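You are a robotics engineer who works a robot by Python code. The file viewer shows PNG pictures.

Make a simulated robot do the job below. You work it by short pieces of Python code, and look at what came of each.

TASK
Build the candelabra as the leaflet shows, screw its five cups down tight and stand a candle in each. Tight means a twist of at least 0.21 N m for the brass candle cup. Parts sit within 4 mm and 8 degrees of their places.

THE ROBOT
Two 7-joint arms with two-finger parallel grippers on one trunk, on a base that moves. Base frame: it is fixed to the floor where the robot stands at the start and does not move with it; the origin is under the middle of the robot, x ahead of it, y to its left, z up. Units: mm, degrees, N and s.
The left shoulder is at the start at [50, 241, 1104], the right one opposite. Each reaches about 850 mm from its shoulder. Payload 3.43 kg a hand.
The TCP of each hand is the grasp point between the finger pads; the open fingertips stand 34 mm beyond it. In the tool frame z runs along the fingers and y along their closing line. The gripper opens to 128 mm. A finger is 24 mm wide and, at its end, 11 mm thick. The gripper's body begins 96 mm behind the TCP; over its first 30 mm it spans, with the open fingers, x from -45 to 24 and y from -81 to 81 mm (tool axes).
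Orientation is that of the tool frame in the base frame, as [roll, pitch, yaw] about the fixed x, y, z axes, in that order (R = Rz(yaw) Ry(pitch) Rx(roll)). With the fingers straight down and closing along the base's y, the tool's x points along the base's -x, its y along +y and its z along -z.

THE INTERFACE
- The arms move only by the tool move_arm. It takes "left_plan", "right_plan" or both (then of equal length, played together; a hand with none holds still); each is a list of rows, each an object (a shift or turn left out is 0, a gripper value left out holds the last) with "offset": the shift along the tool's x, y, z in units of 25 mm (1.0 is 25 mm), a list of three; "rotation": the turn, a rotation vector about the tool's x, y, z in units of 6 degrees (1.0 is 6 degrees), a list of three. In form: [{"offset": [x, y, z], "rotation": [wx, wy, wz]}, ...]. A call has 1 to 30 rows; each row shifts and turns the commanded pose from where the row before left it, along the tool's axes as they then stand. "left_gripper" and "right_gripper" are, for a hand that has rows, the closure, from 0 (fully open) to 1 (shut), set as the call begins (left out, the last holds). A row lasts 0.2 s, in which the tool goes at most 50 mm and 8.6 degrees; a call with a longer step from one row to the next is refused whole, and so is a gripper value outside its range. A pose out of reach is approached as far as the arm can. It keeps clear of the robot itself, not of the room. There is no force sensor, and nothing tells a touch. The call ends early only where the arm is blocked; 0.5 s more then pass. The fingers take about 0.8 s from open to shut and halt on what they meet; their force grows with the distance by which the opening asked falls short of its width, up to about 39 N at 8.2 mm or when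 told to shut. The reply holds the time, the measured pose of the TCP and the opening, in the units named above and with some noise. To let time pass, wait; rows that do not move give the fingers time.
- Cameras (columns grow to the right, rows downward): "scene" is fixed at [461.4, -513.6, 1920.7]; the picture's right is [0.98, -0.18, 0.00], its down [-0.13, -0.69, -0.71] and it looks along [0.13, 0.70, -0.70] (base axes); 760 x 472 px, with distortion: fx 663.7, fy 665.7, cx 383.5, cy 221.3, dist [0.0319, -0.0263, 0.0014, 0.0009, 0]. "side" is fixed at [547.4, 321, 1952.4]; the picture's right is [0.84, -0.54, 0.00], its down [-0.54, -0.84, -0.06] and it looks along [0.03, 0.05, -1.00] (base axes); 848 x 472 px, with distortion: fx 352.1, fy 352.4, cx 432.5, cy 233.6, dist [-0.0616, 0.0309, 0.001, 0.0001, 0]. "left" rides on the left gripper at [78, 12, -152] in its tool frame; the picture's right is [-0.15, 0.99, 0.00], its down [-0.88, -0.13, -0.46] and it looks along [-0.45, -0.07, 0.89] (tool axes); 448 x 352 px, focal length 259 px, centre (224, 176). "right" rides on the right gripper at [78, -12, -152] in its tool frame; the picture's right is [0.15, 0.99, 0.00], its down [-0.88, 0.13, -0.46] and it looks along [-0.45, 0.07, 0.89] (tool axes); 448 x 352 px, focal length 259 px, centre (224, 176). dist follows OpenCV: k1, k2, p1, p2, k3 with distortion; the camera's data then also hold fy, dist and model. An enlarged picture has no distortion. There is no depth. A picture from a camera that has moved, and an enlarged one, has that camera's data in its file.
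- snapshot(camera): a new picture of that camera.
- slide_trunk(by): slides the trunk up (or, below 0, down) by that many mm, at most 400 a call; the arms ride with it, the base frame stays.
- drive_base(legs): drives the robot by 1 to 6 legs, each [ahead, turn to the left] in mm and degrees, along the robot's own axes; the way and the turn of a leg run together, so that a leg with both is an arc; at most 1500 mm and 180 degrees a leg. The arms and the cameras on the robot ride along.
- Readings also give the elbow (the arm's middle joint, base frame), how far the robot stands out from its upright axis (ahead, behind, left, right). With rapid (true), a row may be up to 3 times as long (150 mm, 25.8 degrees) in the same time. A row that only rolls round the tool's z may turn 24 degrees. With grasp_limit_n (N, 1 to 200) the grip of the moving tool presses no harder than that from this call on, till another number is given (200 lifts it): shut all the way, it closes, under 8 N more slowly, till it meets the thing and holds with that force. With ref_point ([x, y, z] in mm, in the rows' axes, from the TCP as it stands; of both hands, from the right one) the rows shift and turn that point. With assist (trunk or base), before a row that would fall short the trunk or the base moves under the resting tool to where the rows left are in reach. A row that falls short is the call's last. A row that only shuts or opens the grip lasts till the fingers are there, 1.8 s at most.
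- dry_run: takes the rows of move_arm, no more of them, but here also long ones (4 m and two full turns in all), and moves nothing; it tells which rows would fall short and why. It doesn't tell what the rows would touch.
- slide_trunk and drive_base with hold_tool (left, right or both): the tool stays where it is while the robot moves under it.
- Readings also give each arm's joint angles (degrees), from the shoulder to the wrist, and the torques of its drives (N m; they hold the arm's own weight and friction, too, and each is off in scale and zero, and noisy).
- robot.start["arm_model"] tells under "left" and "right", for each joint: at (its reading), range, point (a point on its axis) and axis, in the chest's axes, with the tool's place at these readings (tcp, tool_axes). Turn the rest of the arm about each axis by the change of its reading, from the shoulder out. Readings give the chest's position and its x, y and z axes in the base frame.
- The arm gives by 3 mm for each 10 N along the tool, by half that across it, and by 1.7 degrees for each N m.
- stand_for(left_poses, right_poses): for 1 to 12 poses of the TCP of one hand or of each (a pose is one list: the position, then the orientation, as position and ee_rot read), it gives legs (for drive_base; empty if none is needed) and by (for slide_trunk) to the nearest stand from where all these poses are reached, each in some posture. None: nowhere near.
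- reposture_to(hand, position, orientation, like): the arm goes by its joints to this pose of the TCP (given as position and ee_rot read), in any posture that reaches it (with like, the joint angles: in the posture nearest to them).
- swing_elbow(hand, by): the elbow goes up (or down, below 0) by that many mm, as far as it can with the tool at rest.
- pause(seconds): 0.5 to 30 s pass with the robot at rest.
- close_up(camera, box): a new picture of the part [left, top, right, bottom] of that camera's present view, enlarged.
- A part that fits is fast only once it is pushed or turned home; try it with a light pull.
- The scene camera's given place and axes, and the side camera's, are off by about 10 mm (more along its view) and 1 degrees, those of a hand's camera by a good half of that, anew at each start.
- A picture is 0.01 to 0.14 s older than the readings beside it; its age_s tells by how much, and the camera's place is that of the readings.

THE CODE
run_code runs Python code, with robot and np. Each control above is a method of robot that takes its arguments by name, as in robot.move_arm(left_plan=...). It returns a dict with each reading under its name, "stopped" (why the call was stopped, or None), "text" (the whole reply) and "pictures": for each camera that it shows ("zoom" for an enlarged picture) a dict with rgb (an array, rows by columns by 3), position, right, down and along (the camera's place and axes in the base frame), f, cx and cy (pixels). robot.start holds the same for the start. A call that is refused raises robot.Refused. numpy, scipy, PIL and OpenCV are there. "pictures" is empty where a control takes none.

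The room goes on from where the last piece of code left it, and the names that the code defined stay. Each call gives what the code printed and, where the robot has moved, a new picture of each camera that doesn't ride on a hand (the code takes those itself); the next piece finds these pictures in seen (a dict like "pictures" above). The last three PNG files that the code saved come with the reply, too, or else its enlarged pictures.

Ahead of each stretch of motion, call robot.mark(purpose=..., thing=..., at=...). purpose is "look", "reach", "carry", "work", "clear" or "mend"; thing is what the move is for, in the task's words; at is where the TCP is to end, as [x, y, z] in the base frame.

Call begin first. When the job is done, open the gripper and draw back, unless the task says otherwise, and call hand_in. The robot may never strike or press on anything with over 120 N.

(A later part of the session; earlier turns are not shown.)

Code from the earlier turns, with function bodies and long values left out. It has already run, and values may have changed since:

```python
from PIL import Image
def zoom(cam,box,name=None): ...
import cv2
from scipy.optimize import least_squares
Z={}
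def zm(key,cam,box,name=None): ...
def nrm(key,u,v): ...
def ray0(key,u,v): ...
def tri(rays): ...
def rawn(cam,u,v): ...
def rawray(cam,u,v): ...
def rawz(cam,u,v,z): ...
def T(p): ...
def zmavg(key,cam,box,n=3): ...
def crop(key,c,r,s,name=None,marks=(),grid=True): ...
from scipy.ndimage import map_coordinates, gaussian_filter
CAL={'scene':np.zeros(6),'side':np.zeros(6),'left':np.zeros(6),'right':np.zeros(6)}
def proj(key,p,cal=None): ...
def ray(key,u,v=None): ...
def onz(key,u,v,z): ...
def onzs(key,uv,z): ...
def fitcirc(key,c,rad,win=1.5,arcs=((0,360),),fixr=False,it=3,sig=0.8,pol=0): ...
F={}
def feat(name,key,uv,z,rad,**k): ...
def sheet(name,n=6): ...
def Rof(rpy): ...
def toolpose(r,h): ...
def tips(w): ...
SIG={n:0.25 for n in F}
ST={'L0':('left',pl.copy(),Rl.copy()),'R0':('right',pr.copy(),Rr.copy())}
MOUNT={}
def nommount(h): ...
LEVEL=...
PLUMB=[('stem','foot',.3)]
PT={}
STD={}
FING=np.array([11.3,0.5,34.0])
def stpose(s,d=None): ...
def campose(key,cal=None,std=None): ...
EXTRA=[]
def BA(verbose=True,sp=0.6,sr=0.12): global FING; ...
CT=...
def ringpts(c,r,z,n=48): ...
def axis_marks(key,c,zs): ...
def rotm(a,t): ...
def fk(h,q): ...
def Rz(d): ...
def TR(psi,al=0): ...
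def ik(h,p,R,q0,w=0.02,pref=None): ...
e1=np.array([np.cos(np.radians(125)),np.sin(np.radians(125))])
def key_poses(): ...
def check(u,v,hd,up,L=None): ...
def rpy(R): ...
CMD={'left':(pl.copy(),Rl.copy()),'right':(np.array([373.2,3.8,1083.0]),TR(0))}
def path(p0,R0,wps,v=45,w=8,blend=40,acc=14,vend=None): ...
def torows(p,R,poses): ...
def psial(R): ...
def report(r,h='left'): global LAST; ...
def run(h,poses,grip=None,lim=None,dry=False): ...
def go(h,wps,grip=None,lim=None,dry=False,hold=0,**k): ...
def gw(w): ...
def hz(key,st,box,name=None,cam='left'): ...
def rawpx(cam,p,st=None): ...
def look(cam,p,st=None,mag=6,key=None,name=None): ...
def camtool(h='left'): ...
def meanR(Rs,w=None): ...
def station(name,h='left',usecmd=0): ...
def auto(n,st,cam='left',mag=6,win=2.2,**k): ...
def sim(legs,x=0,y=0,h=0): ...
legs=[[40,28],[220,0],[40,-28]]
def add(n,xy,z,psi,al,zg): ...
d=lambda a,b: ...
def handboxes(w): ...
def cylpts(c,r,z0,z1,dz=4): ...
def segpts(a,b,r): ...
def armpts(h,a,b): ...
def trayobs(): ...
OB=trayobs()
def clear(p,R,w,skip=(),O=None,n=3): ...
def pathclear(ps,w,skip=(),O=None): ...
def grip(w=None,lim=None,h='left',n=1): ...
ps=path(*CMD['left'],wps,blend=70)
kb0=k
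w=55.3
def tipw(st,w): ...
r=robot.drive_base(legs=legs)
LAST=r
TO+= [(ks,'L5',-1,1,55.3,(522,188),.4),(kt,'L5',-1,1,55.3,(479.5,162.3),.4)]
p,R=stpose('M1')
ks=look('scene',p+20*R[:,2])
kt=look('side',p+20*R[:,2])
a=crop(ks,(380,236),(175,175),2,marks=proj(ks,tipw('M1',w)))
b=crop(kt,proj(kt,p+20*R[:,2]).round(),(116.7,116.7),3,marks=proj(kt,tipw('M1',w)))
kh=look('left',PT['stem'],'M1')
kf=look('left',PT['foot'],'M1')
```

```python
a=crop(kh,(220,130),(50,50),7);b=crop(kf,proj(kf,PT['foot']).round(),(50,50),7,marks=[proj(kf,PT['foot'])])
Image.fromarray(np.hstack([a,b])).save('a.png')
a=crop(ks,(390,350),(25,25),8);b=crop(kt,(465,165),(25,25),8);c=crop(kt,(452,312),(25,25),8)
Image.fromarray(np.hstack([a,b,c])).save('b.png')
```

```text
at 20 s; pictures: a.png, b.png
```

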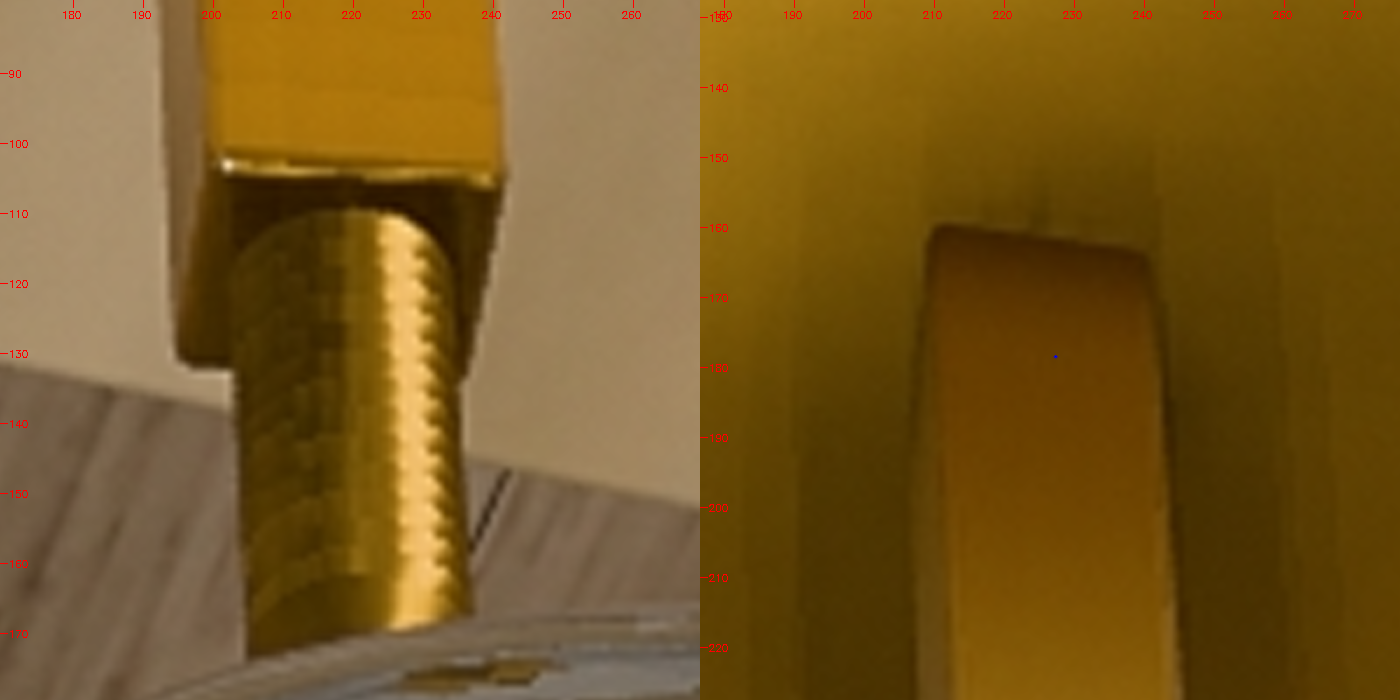

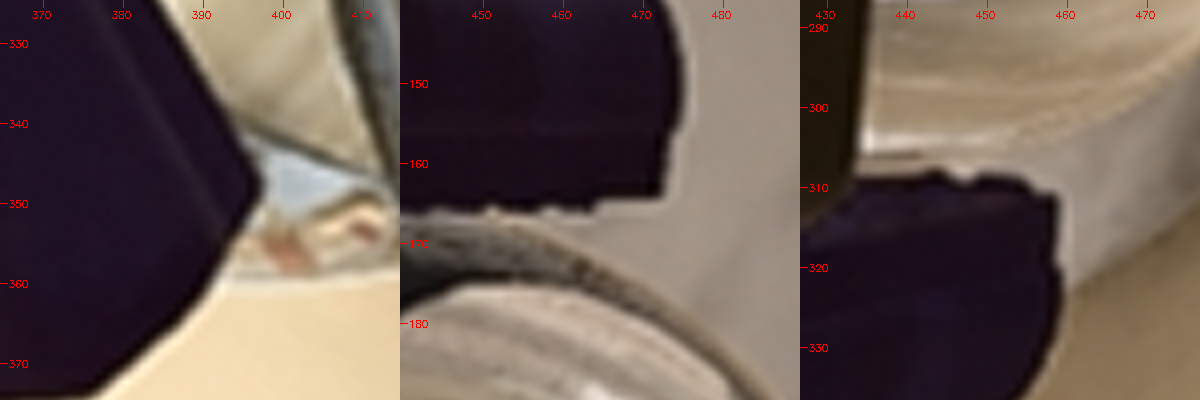

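```python
TO+=[(ks,'M1',-1,-1,55.3,(397.7,347.7),.3),(kt,'M1',-1,1,55.3,(472.4,164.2),.3),(kt,'M1',-1,-1,55.3,(458.9,311.3),.3)]
F['sq']={'stemS':np.array([377.5,96.15]),'t4':np.array([486.45,269.0]),kh:np.array([218.3,118.])};SIG['sq']=.2
F['f125']={'t4':np.array([398.4,228.6]),kf:np.array([224.75,161.])};SIG['f125']=.25
F['foot'].pop('t4');SIG['foot']=.25
PLUMB[:]=[('stem','foot',.15),('stem','sq',.05)]
EXTRA[:]=[lambda pt,std:(pt['f125']-pt['foot']-4*np.r_[e1,0])/0.1]
PRE={'L0','R0','L1','L2','L3','L4','L5'}
ST['PRE']=('left',np.zeros(3),np.eye(3));STD['PRE']=np.zeros(6)
def stpose(s,std=None):
    std=std or STD;h,p,R=ST[s];d=std[s]
    p=p+d[:3];R=rv(d[3:])@R
    if s in PRE:
        d=std['PRE'];Q=Rz(d[5]*2);p=Q@(p-[400,400,0])+[400,400,0]+np.array([d[0]*5,d[1]*5,d[2]*.5]);R=Q@R
    return p,R
def rv(d):
    n=np.linalg.norm(d);return np.eye(3) if n<1e-12 else rotm(d/n,np.radians(n))
def campose(key,cal=None,std=None):
    z=Z[key]; c=(cal or CAL)[z['cam']]
    if z.get('st'):
        p,Rt=stpose(z['st'],std); m,Rm=MOUNT[z['cam']];C=p+Rt@m;R=Rt@Rm
    else:
        if 'R0' not in z:
            R=np.stack([z['right'],z['down'],z['along']],1); U,_,Vt=np.linalg.svd(R);z['R0']=U@Vt
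        R=z['R0'];C=np.array(z['position'],float)
    return C+R@c[:3], R@rv(c[3:6])
import inspect
def BA(verbose=True,sp=0.5,sr=0.1,show=()):
    global FING
    names=list(F);cams=['scene','side','left','right']
    keys={k for n in names for k in F[n]}|{t[0] for t in TO}
    sts=sorted({Z[k]['st'] for k in keys if Z[k].get('st')}|{t[1] for t in TO}|{'PRE'})
    for n in names:
        if n not in PT: PT[n]=tri([ray(k,uv) for k,uv in F[n].items()])[0]
    x0=np.concatenate([CAL[c] for c in cams]+[STD.get(s,np.zeros(6)) for s in sts]+[FING]+[PT[n] for n in names])
    def unpack(x):
        cal={c:x[6*i:6*i+6] for i,c in enumerate(cams)};o=24
        std={s:x[o+6*i:o+6*i+6] for i,s in enumerate(sts)};o+=6*len(sts)
        return cal,std,x[o:o+3],{n:x[o+3+3*i:o+6+3*i] for i,n in enumerate(names)}
    kk={k:(Z[k]['cam'],Z[k].get('st')) for k in keys};rep={v:k for k,v in kk.items()}
    obs=[(n,k,nrm(k,*uv),SIG.get(n,.25)) for n in names for k,uv in F[n].items()]
    def res(x,lab=None):
        cal,std,fg,pt=unpack(x);cp={v:campose(k,cal,std) for v,k in rep.items()};r=[]
        def ob(k,p,n,s,l):
            C,R=cp[kk[k]];q=(p-C)@R;e=q[:2]-n*q[2];r.append(e/s)
            if lab is not None: lab.append((l,k,e))
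        for n,k,nn,s in obs: ob(k,pt[n],nn,s,n)
        for k,s,sx,sy,w,uv,sg in TO:
            p,R=stpose(s,std);ob(k,p+R@np.array([sx*fg[0],sy*(w/2+fg[1]),fg[2]]),nrm(k,*uv),sg,'tip')
        for c in cams: r.append(cal[c]/(np.array([7,7,14,.7,.7,.7])*(1 if c in('scene','side') else .55)))
        for s in sts: r.append(std[s]/np.array([sp,sp,sp,sr,sr,sr]))
        r.append((fg-[11.5,.4,34])/[.5,.4,.5])
        for L,s in LEVEL:
            zz=np.array([pt[n][2] for n in L]);r.append((zz-zz.mean())/s)
        for a,b,s in PLUMB: r.append((pt[a]-pt[b])[:2]/s)
        for f in EXTRA: r.append(np.atleast_1d(f(pt,std)))
        return np.concatenate(r)
    s=least_squares(res,x0,loss='soft_l1',f_scale=2.0,x_scale='jac',max_nfev=25,ftol=1e-5)
    cal,std,FING,pt=unpack(s.x);CAL.update(cal);STD.update(std);PT.update(pt)
    cov=np.linalg.pinv(s.jac.T@s.jac);sd=unpack(np.sqrt(np.diag(cov)))
    lab=[];res(s.x,lab)
    if verbose:
        print('cost %.1f'%(2*s.cost),len(s.fun)-len(s.x))
        for c in cams[:3]: print(c,cal[c],sd[0][c])
        print('fing',FING)
        for k in sts: print(k,std[k],end='; ')
        print()
        for n in (names if verbose>1 else show): print(n,pt[n],sd[3][n])
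        print('big:',[(l,k,e.round(2).tolist()) for l,k,e in lab if np.linalg.norm(e)>0.6])
TO[:]=[t for t in TO if t[0]!='gS']
BA(show=('stem','sq','foot','lhub','shub','cup1','d5'))
```

```text
cost 39.3 116
scene [ 2.35  4.64 17.33  0.14 -0.52  0.36] [2.02 1.35 1.99 0.06 0.11 0.12]
side [ 4.76  0.54  1.28 -0.26 -0.05 -0.25] [1.61 1.48 1.43 0.08 0.09 0.16]
left [ 3.11 -2.48 -5.36  0.05 -0.56 -0.43] [0.47 0.46 0.58 0.1  0.11 0.07]
fing [11.64  0.7  33.98]
L0 [ 0.01 -0.1  -0.07  0.05  0.04 -0.03]; L1 [ 0.18 -0.08 -0.09 -0.04 -0.01  0.05]; L2 [-0.02  0.15  0.08 -0.04 -0.05 -0.07]; L3 [-0.19  0.05 -0.15 -0.02  0.02  0.03]; L5 [ 0.08  0.1   0.11  0.   -0.    0.  ]; M1 [-0.01  0.02  0.11  0.   -0.03 -0.01]; PRE [-0.11  0.   -0.04  0.    0.   -0.01]; R0 [-0.08 -0.13  0.05 -0.    0.    0.  ]; 
stem [ 671.01  131.63 1061.5 ] [0.59 0.57 0.71]
sq [ 671.02  131.63 1046.81] [0.59 0.57 0.63]
foot [671.   131.66 859.91] [0.61 0.6  0.9 ]
lhub [680.38 529.25 841.41] [1.21 0.87 0.88]
shub [426.69 700.76 841.55] [1.62 1.21 0.88]
cup1 [448.22 765.11 861.39] [1.78 1.24 0.78]
d5 [629.83 847.65 827.89] [2.03 1.39 1.01]
big: [('d1', 't1', [-0.11, 0.78]), ('d3', 'L0a', [-0.12, -0.69]), ('d4', 's3', [-0.01, 0.93]), ('tip', 'gT2', [0.01, -0.61])]
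at 20 s; pictures: none, as the robot has not moved
```

```python
def silfit(keys,c,a,cz,win=1.5,it=3,fixshape=False,arcs={},name=None):
    """upright ellipsoid (a,a,cz) from outlines"""
    c=np.array(c,float);ims={k:gaussian_filter(Z[k]['rgb'].astype(float),(.8,.8,0)) for k in keys}
    for i in range(it):
        RY=[];EE={}
        for k in keys:
            C,R=campose(k);D=np.array([a,a,cz]);o=(C-c)/D;dist=np.linalg.norm(o);n=o/dist
            u=np.cross(n,[0,0,1.]);u/=np.linalg.norm(u);v=np.cross(n,u);t=np.radians(np.arange(0,360,3.))
            e=np.cos(t)[:,None]*u+np.sin(t)[:,None]*v;tt=np.linspace(-win,win,41)
            pts=c+(n/dist+e[:,None,:]*(np.sqrt(1-1/dist**2)+tt/a)[None,:,None])*D;uv=proj(k,pts)
            prof=np.stack([map_coordinates(ims[k][...,j],[uv[...,1],uv[...,0]],order=1,mode='nearest') for j in range(3)],-1)
            g=gaussian_filter(np.linalg.norm(np.gradient(prof,axis=1),axis=-1),(0,1))
            # outermost strong edge
            E=[]
            for q in range(len(t)):
                pk=[j for j in range(1,40) if g[q,j]>=g[q,j-1] and g[q,j]>g[q,j+1] and g[q,j]>0.4*g[q].max() and g[q,j]>1.0]
                if pk and prof[q,-1].sum()>170: E.append(uv[q,pk[-1]])
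            EE[k]=E;RY+=[ray(k,e_) for e_ in E]
        O=np.array([r[0] for r in RY]);Dd=np.array([r[1] for r in RY])
        def f(x):
            D=np.array([a,a,cz]) if fixshape else np.array([x[3],x[3],x[4]]);o=(O-x[:3])/D;d=Dd/D;d/=np.linalg.norm(d,axis=1)[:,None]
            return (np.linalg.norm(np.cross(o,d),axis=1)-1)*a
        s=least_squares(f,np.r_[c,a,cz],loss='cauchy',f_scale=.15);c=s.x[:3]
        if not fixshape: a,cz=s.x[3:]
        win=max(.8,win*.7)
    if name:
        out=[]
        for k in keys:
            p=proj(k,c);rr=int(np.abs(np.array(EE[k])-p).max()*1.15);out.append(cv2.resize(crop(k,p.round(),(rr,rr),250/rr,marks=EE[k]+[p],grid=False),(500,500)))
        Image.fromarray(np.hstack(out)).save(name)
    return c,a,cz,np.median(np.abs(s.fun))
p,R=stpose('M1');kh2=look('left',p+23*R[:,2],'M1',mag=3.6)
res=silfit([kh2,ks,kt],p+23*R[:,2],27.8,30,win=2.5,it=4,name='a.png');print(res,R.T@(res[0]-p))
```

```text
(array([ 645.15,  164.03, 1140.18]), np.float64(28.080324237946854), np.float64(31.17658612170487), np.float64(0.15282022099805703)) [-0.39 -0.13 23.62]
at 20 s; pictures: a.png
```

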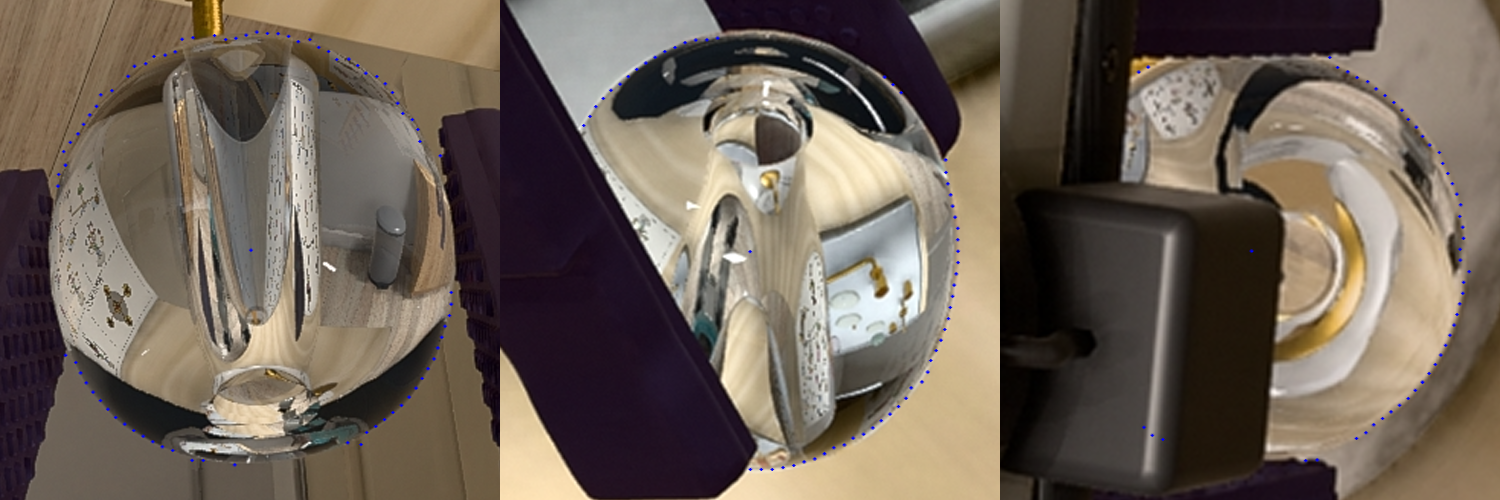

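```python
gt=np.array([-0.39,-0.1,23.6]);S=PT['stem'][:2].copy()
Rp=TR(-38.7,30)
def at(xy,z,R,gt): return np.array([xy[0],xy[1],z])-R@gt
robot.mark(purpose='carry',thing='blue bead',at=at(S,885,Rp,gt).tolist())
go('left',[(at(S,1112,Rp,gt),Rp,25),(at(S,1077,Rp,gt),Rp,12)],blend=14,hold=1)
def stemview(st,name='a.png',zf=None):
    k1=look('left',PT['sq']-[0,0,12],st,mag=5);k2=look('scene',PT['sq']+[0,0,5])
    m=lambda k:list(proj(k,[PT['sq']+[5.66*np.cos(a),5.66*np.sin(a),dz] for a in np.radians([80,170,260,350]) for dz in(0,-30)]))
    Image.fromarray(np.hstack([crop(k1,(224,176),(175,175),2,marks=m(k1)),crop(k2,(380,236),(175,175),2,marks=m(k2))])).save(name);return k1,k2
station('M2',usecmd=1);p,R=stpose('M2')
kh2=look('left',p+23*R[:,2],'M2',mag=3.6);ks=look('scene',p+20*R[:,2]);kt=look('side',p+20*R[:,2])
res=silfit([kh2,ks,kt],p+R@gt,28.08,31.18,win=2,it=4,name='b.png',fixshape=True);print(res,R.T@(res[0]-p),S)
k1,k2=stemview('M2')
```

```text
t 21.8 stop None p [ 662.6  138.7 1097.2] psi/al [-38.65  30.     0.09] err [ 1.   -0.6  -0.04] [ 0.07 -0.05  0.05] w 55.3
  q [87.6, 26.6, -68.5, 125.8, 74.7, -91.9, 56.1] tq [12.3, -0.14, 6.32, -0.67, -0.72, 0.44, -0.12] elbow [595.5, 495.5, 1205.8] chest [268.7, 126.0, 1211.9]
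M2 cam-read [-0.44  0.24  0.32] [ 0.18  0.01 -0.07]
(array([ 671.15,  131.29, 1077.09]), 28.08, 31.18, np.float64(0.2233848136568733)) [-0.17 -0.39 23.44] [671.01 131.63]
at 22 s; pictures: scene, side, b.png, a.png
```

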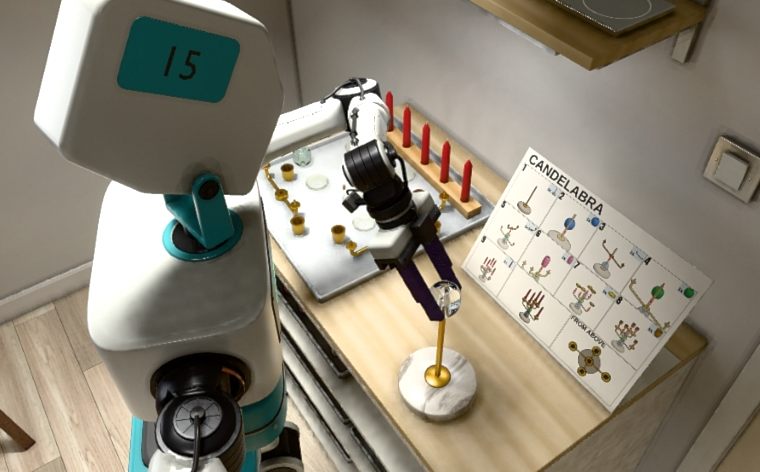

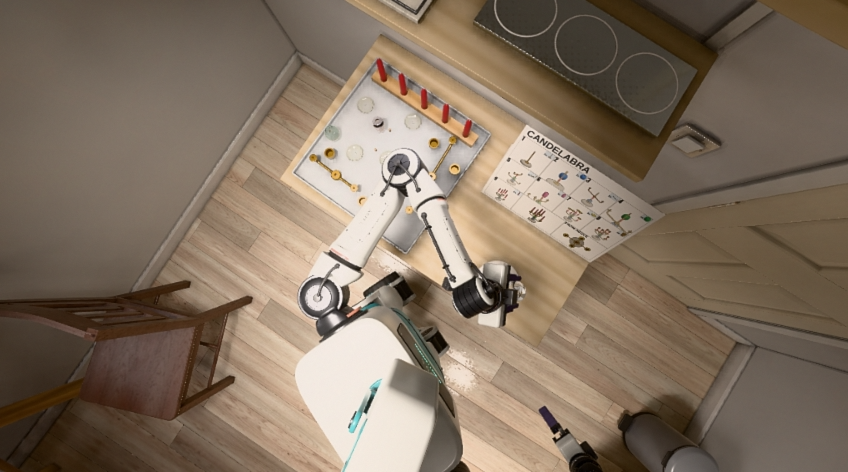

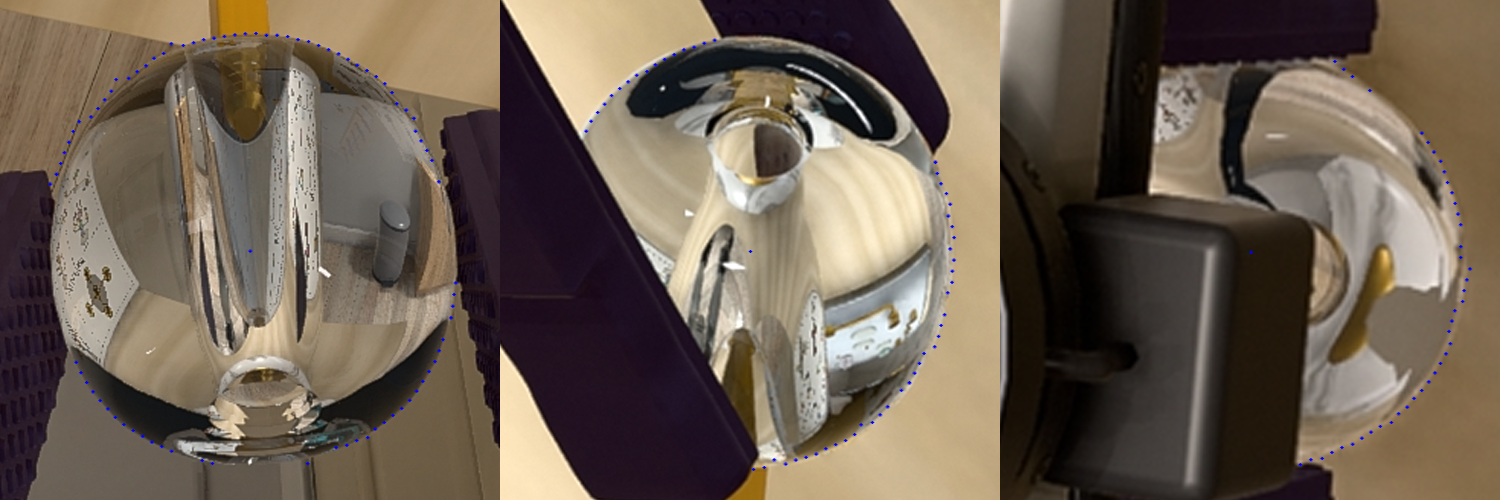

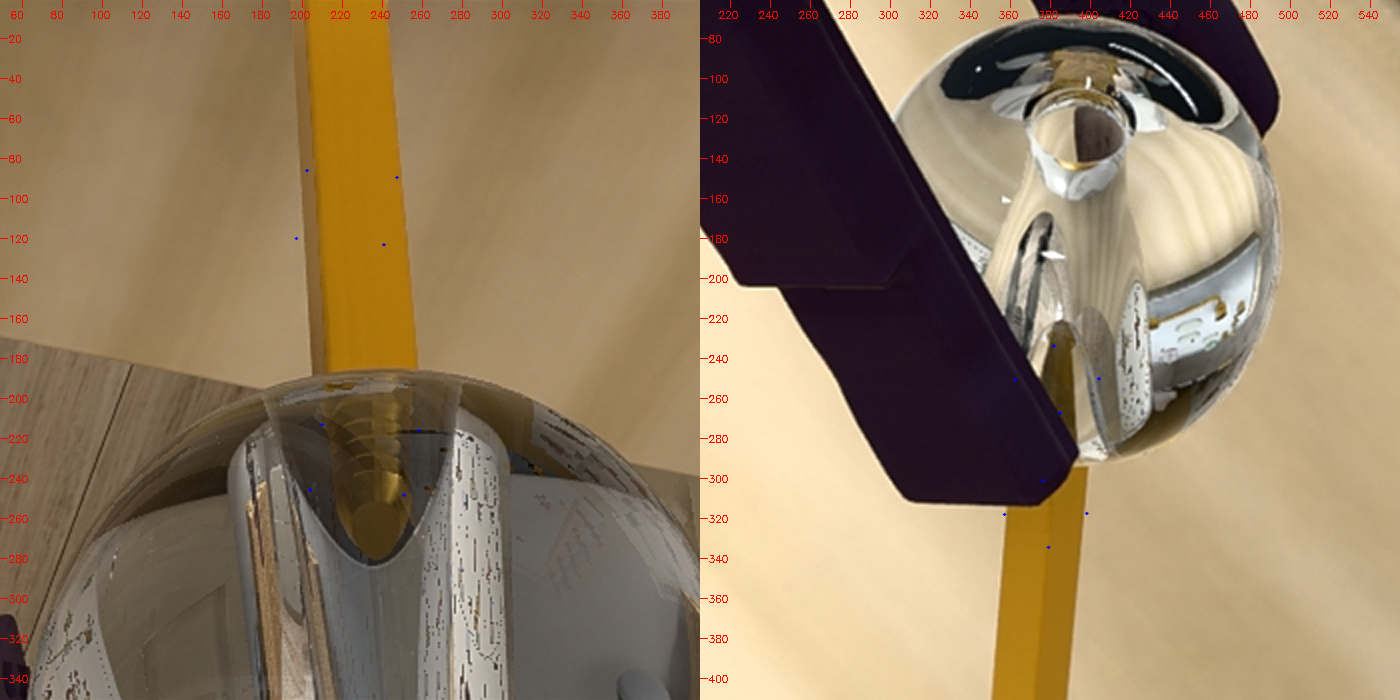

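```python
go('left',[(at(S,1058,Rp,gt)+[-.1,.2,0],Rp,7)])
station('M3',usecmd=1);p,R=stpose('M3')
kh2=look('left',p+23*R[:,2],'M3',mag=3.6);ks=look('scene',p+20*R[:,2]);kt=look('side',p+20*R[:,2])
res=silfit([kh2,ks,kt],p+R@gt,28.08,31.18,win=2,it=4,name='b.png',fixshape=True);print(res,R.T@(res[0]-p),S)
```

```text
t 22.8 stop None p [ 662.5  139.2 1079.3] psi/al [-38.65  30.     0.09] err [ 1.   -0.3   1.06] [ 0.07 -0.05  0.05] w 55.3
  q [85.4, 27.2, -70.4, 127.0, 71.7, -90.6, 56.4] tq [12.19, -0.42, 6.25, -0.36, -0.72, 0.42, -0.08] elbow [593.8, 498.0, 1196.6] chest [268.7, 126.1, 1211.9]
M3 cam-read [-0.9  -0.35  0.74] [ 0.13  0.04 -0.13]
(array([ 670.82,  131.4 , 1058.65]), 28.08, 31.18, np.float64(0.21777191873372473)) [-0.01 -0.51 23.72] [671.01 131.63]
at 23 s; pictures: scene, side, b.png
```

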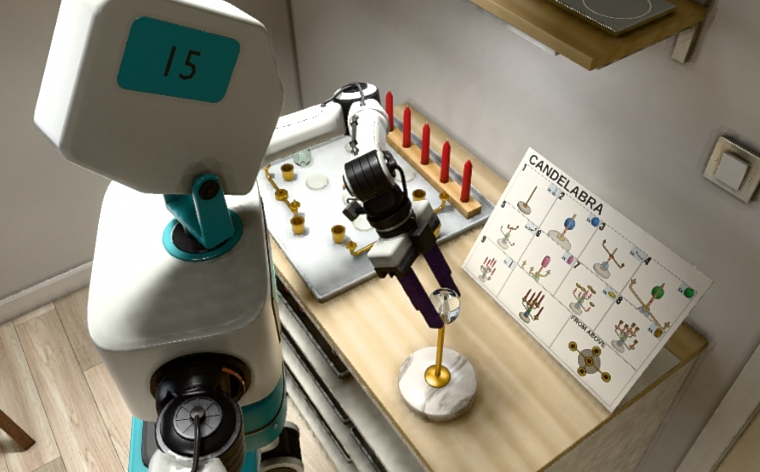

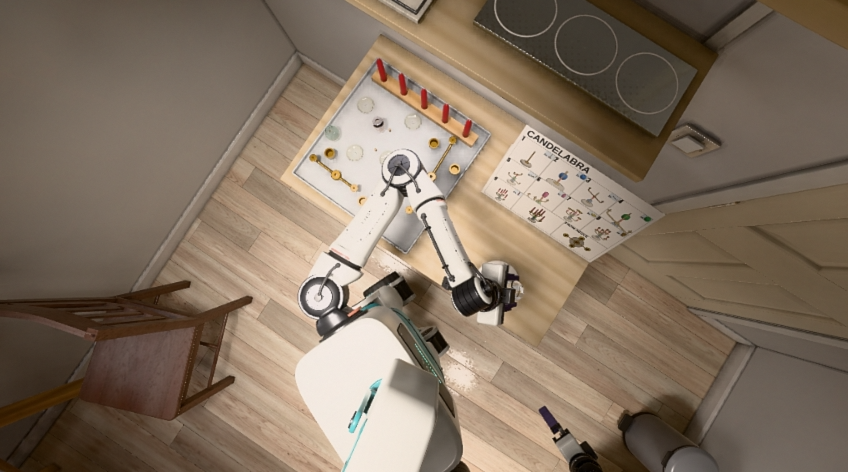

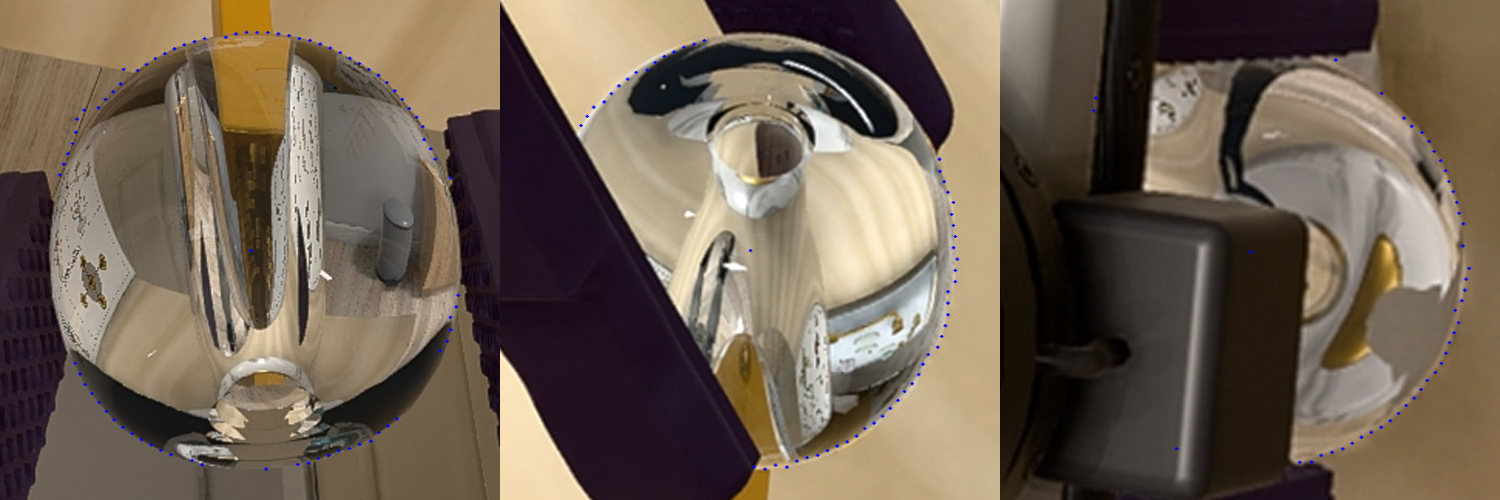

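```python
OB.pop('blue')
OB['stem']=cylpts(S,5.6,860,1061.5);OB['base']=np.vstack([cylpts(S,73,845,852),cylpts(S,22,852,858)])
ps=path(*CMD['left'],[(at(S,897,Rp,gt),Rp,22),(at(S,885.3,Rp,gt),Rp,6)]);ps+=[ps[-1]]
print(len(ps),pathclear(ps,55),robot.dry_run(left_plan=torows(*CMD['left'],ps))['text'])
run('left',ps)
station('M4',usecmd=1);p,R=stpose('M4')
kh2=look('left',p+23*R[:,2],'M4',mag=3.6);ks=look('scene',p+20*R[:,2])
res=silfit([kh2,ks],p+R@gt,28.08,31.18,win=2,it=4,name='b.png',fixshape=True);print(res,R.T@(res[0]-p),S)
zm('stemS2','scene',[380,295,507,374]);Image.fromarray(np.hstack([Z[ks]['rgb'],crop('stemS2',(380,90),(47.3,47.3),5,marks=[proj('stemS2',PT['stem'])])[:473]])).save('a.png')
```

```text
12 [(13.6, 'base', 'fing'), (15.6, 'stem', 'box'), (191.2, 'rim', 'cam')] every row is in reach
t 25.5 stop None p [661.9 139.6 905.3] psi/al [-38.65  29.9    0.09] err [ 0.3   0.3  -0.24] [0.13 0.02 0.05] w 55.3
  q [66.4, 30.3, -88.0, 125.1, 43.0, -76.2, 56.3] tq [12.45, -1.36, 6.72, 2.68, -0.58, 0.52, -0.16] elbow [564.3, 512.0, 1098.7] chest [268.4, 126.1, 1210.9]
M4 cam-read [ 1.02 -1.04  0.04] [ 0.02  0.07 -0.03]
(array([671.21, 131.86, 885.28]), 28.08, 31.18, np.float64(0.26600325501558314)) [-0.06 -0.04 23.24] [671.01 131.63]
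at 26 s; pictures: scene, side, b.png, a.png
```

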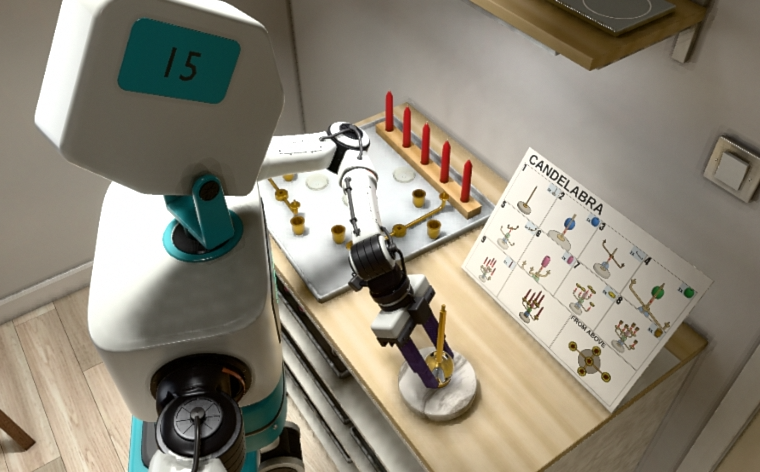

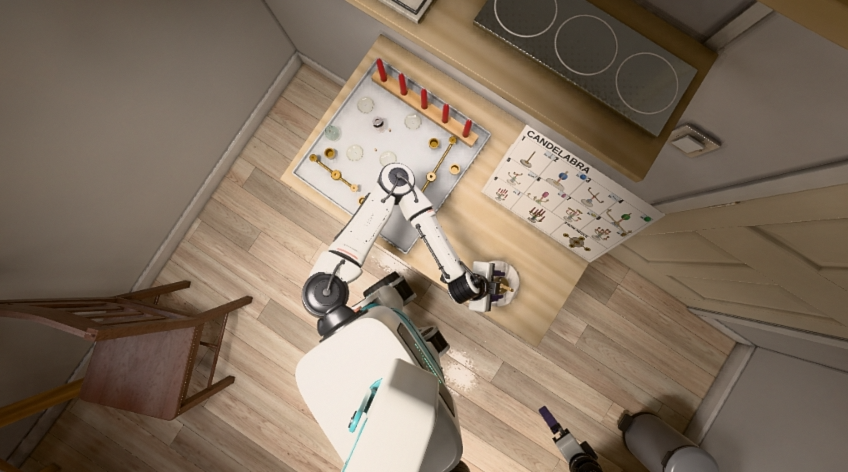

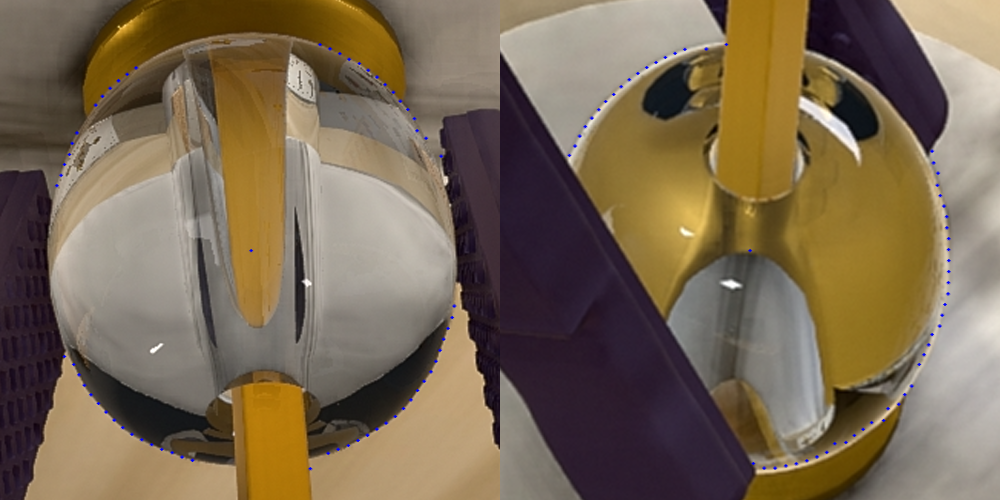

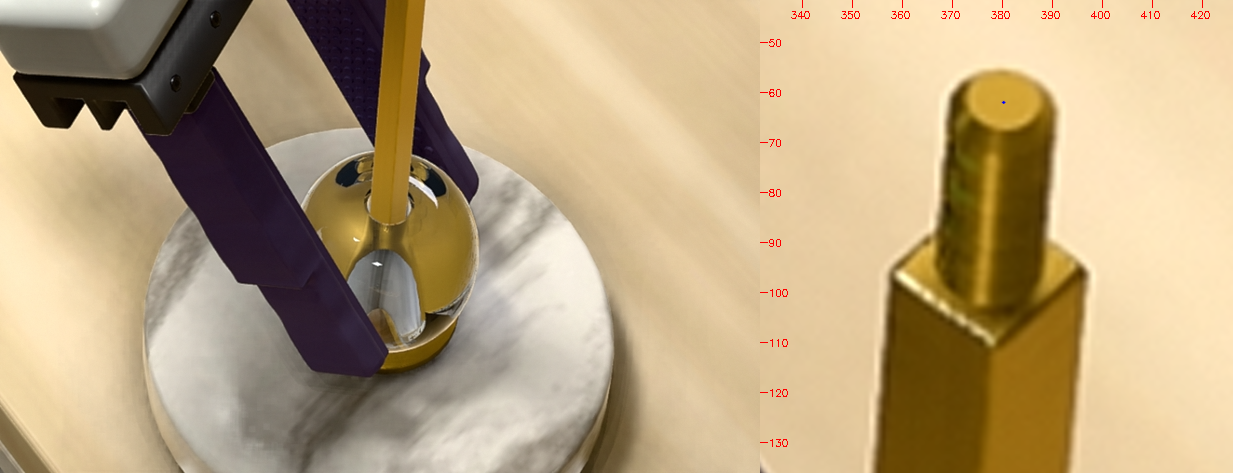

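```python
for n,v in CT.items(): PT[n]=tri([ray(*a) for a in v])[0]
FLOOR=PT['shub'][2]-16
_o=trayobs();_o.pop('blue');OB.update(_o);OB['blue']=cylpts(S,28,862,908)
d=PT['lB']-PT['lA'];psiL=np.degrees(np.arctan2(d[1],d[0]));print(psiL,FLOOR)
gtL=np.array([5,0,31.]);Rg=TR(psiL,28);pg=at(PT['lhub'],FLOOR+8,Rg,gtL)
p0,R0=CMD['left']
wps=[(p0-70*R0[:,2],R0),(np.array([630,400,965.]),TR(5,28)),(pg-30*Rg[:,2]+[0,0,20],Rg)]
ps=path(p0,R0,wps,blend=45);print(len(ps),pathclear(ps,70),clear(pg,Rg,70),robot.dry_run(left_plan=torows(*CMD['left'],ps))['text'])
robot.mark(purpose='clear',thing='blue bead',at=(p0-70*R0[:,2]).tolist())
grip(70)
robot.mark(purpose='reach',thing='long arm',at=pg.tolist())
run('left',ps)
station('M5',usecmd=1)
for n in ('lhub','cup4','cup5','lB'): auto(n,'M5')
sheet('a.png',4)
z=hz('M5f','M5',[0,0,448,352]);Image.fromarray(z['rgb']).resize((896,704),Image.LANCZOS).save('b.png')
print([(n,proj(list(F[n])[-1],PT[n])) for n in ('lhub','cup4','cup5','lB')])
```

```text
25.81928685304793 825.5482949344081
13 [(7.1, 'blue', 'fing'), (20.1, 'stem', 'box'), (24.5, 'base', 'fing'), (37.6, 'd3', 'fing')] [(14.3, 'd3', 'fing'), (19.0, 'long', 'fing'), (23.4, 'cup5', 'fing')] left hand would fall short: row 6, 7 (row 6: joint 4 at its end (1 is at the shoulder); short by 22.0 mm and 4.0 degrees; another posture of the arm reaches the last pose; with assist the robot looks for a place from which the rows are in reach)
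t 26.1 stop None p [662.  139.3 905.7] psi/al [-38.65  30.     0.09] err [0.4  0.   0.16] [ 0.07 -0.05  0.05] w 70.4
  q [66.4, 30.2, -88.0, 125.1, 43.0, -76.2, 56.2] tq [11.39, -0.27, 5.52, 2.66, -0.45, 0.21, -0.06] elbow [564.3, 512.0, 1098.7] chest [268.2, 126.1, 1211.0]
t 27.8 stop None p [634.8 259.7 964.6] psi/al [-20.64  28.9   -0.26] err [ -23.78 -259.     54.84] [ -0.23  -0.94 -46.46] w 70.4
  q [70.6, 50.8, -80.4, 143.9, 51.3, -85.7, 68.9] tq [9.59, 0.12, 4.56, 1.6, -0.56, 0.05, -0.07] elbow [507.7, 599.7, 1145.6] chest [269.6, 125.2, 1208.0]
M5 cam-read [0.42 0.92 1.3 ] [-0.06 -0.12 -0.21]
lhub le38 [268.97 179.57] r 14.49 e 0.23
cup4 le39 [709.91 180.74] r 11.54 e 0.19
cup5 le40 [227.81 178.33] r 12.94 e 0.25
lB le41 [427.16 173.66] r 12.17 e 0.31
[('lhub', array([271.97, 179.51])), ('cup4', array([711.27, 177.47])), ('cup5', array([226.85, 177.59])), ('lB', array([421.41, 179.05]))]
at 28 s; pictures: scene, side, a.png, b.png
```

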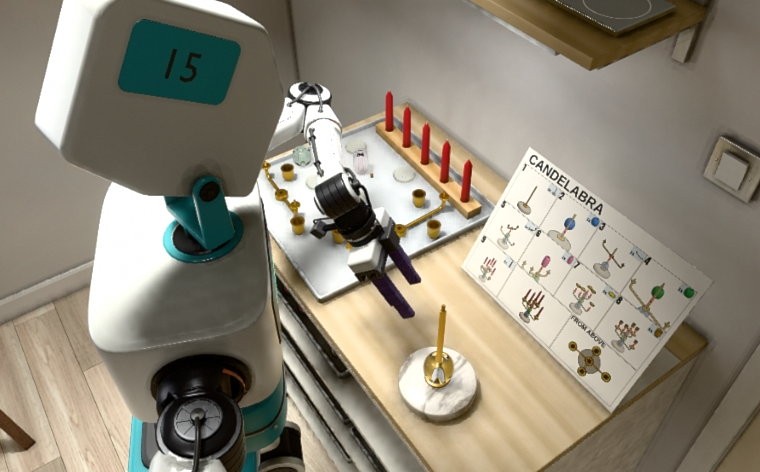

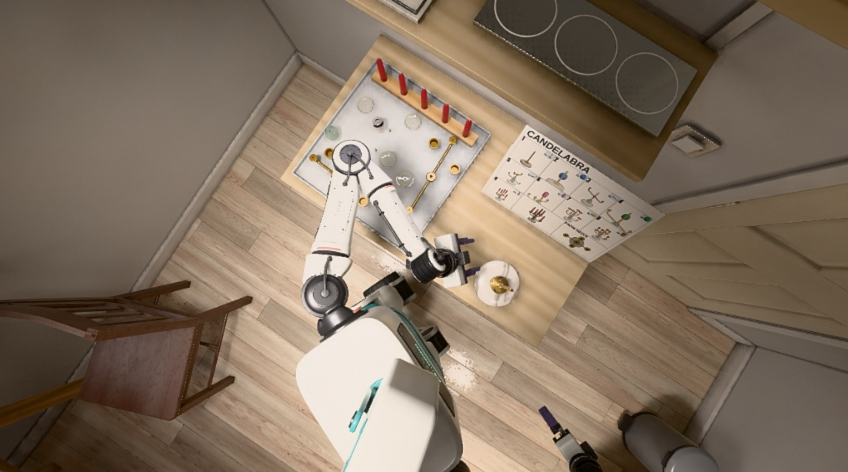

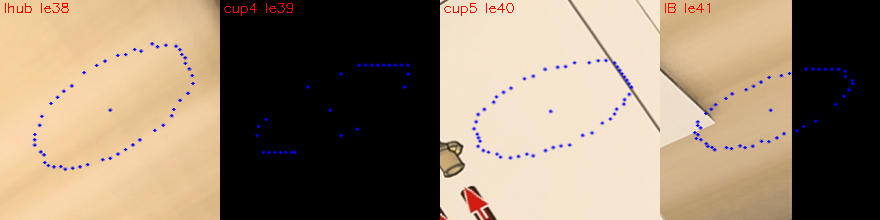

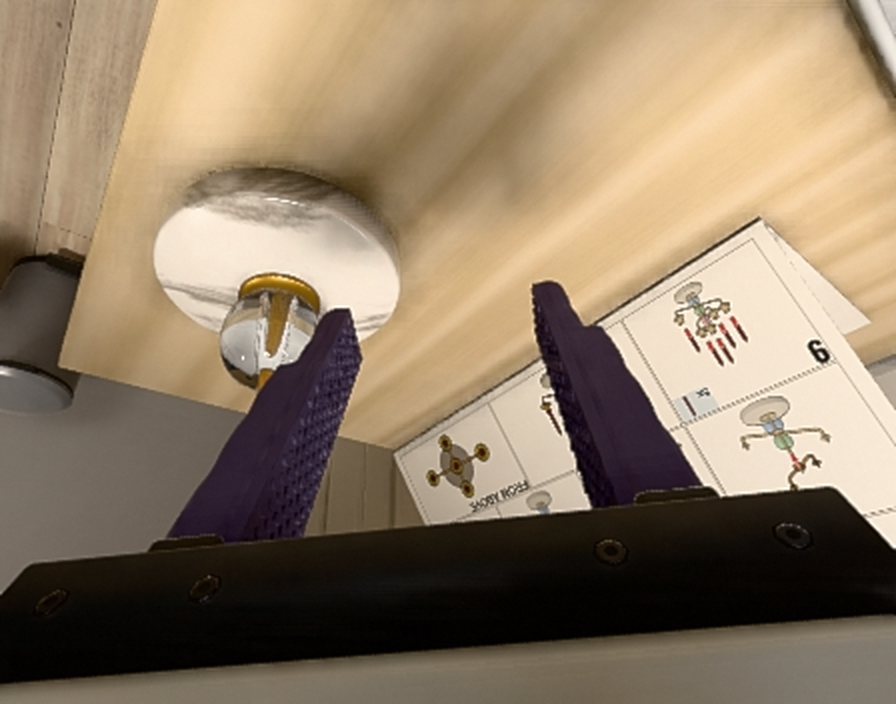

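```python
print(LAST['text'][:400])
for n in ('lhub','cup4','cup5','lB'): F[n].pop(list(F[n])[-1])
station('M5');CMD['left']=(ST['M5'][1].copy(),ST['M5'][2].copy())
def shoulder(): return np.array(LAST['chest position'])+np.array(LAST['chest axes']).T@[50,241,0]
def wd(ps): 
    d=[np.linalg.norm(p-236*R[:,2]-shoulder()) for p,R in ps];return round(min(d)),round(max(d))
def dry(h,ps):
    return robot.dry_run(**{h+'_plan':torows(*CMD[h],ps[:30])})['text']
def run(h,poses,grip=None,lim=None,dry_=False,tol=6):
    for i in range(0,len(poses),30):
        ch=poses[i:i+30];kw={h+'_plan':torows(*CMD[h],ch)}
        t=robot.dry_run(**kw)['text']
        if not t.startswith('every row'): raise RuntimeError(t)
        if grip is not None and i==0: kw[h+'_gripper']=float(grip)
        if lim is not None and i==0: kw['grasp_limit_n']=lim
        r=robot.move_arm(**kw);CMD[h]=(ch[-1][0].copy(),ch[-1][1].copy());report(r,h)
        if r['stopped'] or np.linalg.norm(np.array(r[h+'_position'])-CMD[h][0])>tol: print(r['text']);raise RuntimeError('stopped or off')
    return r
def go(h,wps,grip=None,lim=None,hold=0,**k):
    ps=path(*CMD[h],wps,**k);ps+=[ps[-1]]*hold
    return run(h,ps,grip,lim)
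wps=[(np.array([690,390,965.]),TR(2,28)),(pg-30*Rg[:,2]+[0,0,22],Rg)]
ps=path(*CMD['left'],wps,blend=60);print(len(ps),wd(ps),pathclear(ps,62),dry('left',ps))
```

```text
t: 27.8
left_position: [634.8, 259.7, 964.6]
left_ee_rot: [-179.7, 28.9, 159.5]
left_width: 70.4
left_joint angles: [70.6, 50.8, -80.4, 143.9, 51.3, -85.7, 68.9]
left_joint torques: [9.59, 0.12, 4.56, 1.6, -0.56, 0.05, -0.07]
left_elbow: [507.7, 599.7, 1145.6]
left hand out of reach, approached as far as the arm can: row 6 (row 6: joint 4 at its end (1 is at the shoulder); short by 33.0 mm and 6.0
M5 cam-read [0.42 0.92 1.3 ] [-0.06 -0.12 -0.21]
10 (228, 279) [(40.1, 'd3', 'fing'), (40.2, 'long', 'fing'), (45.9, 'cup5', 'fing'), (46.5, 'rim', 'fing')] every row is in reach
at 28 s; pictures: scene, side
```

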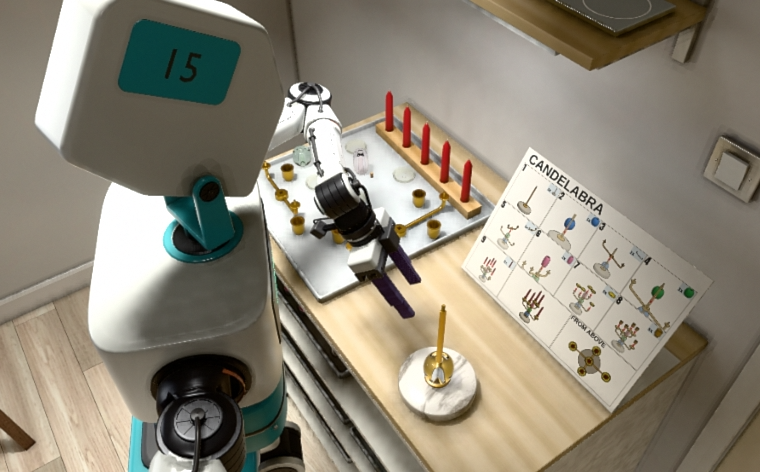

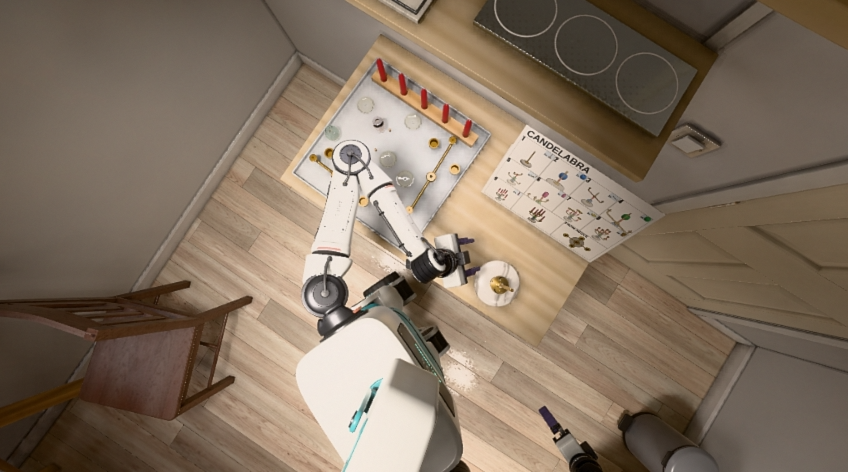

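```python
robot.mark(purpose='reach',thing='long arm',at=pg.tolist())
run('left',ps,grip=gw(52))
station('M6')
for n in ('lhub','cup4','cup5','lB'): auto(n,'M6')
sheet('a.png',4)
z=hz('M6f','M6',[0,0,448,352]);Image.fromarray(z['rgb']).resize((896,704),Image.LANCZOS).save('b.png')
print([(n,proj(list(F[n])[-1],PT[n])) for n in ('lhub','cup4','cup5','lB')])
```

```text
t 30.3 stop None p [658.7 517.4 910.4] psi/al [25.81 28.1  -0.18] err [ 0.12 -1.3  -1.36] [-0.12 -0.17 -0.01] w 53.5
  q [59.8, 84.7, -79.9, 132.9, 45.7, -71.3, 82.1] tq [6.61, 3.27, 5.14, 1.45, -0.44, -0.08, -0.12] elbow [352.8, 676.6, 1190.0] chest [269.2, 126.3, 1212.0]
M6 cam-read [-0.07 -0.04  1.12] [ 0.01 -0.1  -0.13]
lhub le42 [230.82 184.3 ] r 13.93 e 0.02
cup4 le43 [226.41 181.24] r 12.68 e 0.29
cup5 le44 [235.01 182.29] r 11.95 e 0.11
lB le45 [227.02 181.76] r 11.61 e 0.12
[('lhub', array([227.6 , 178.36])), ('cup4', array([227.8 , 179.43])), ('cup5', array([227.35, 177.95])), ('lB', array([225.58, 178.91]))]
at 30 s; pictures: scene, side, a.png, b.png
```

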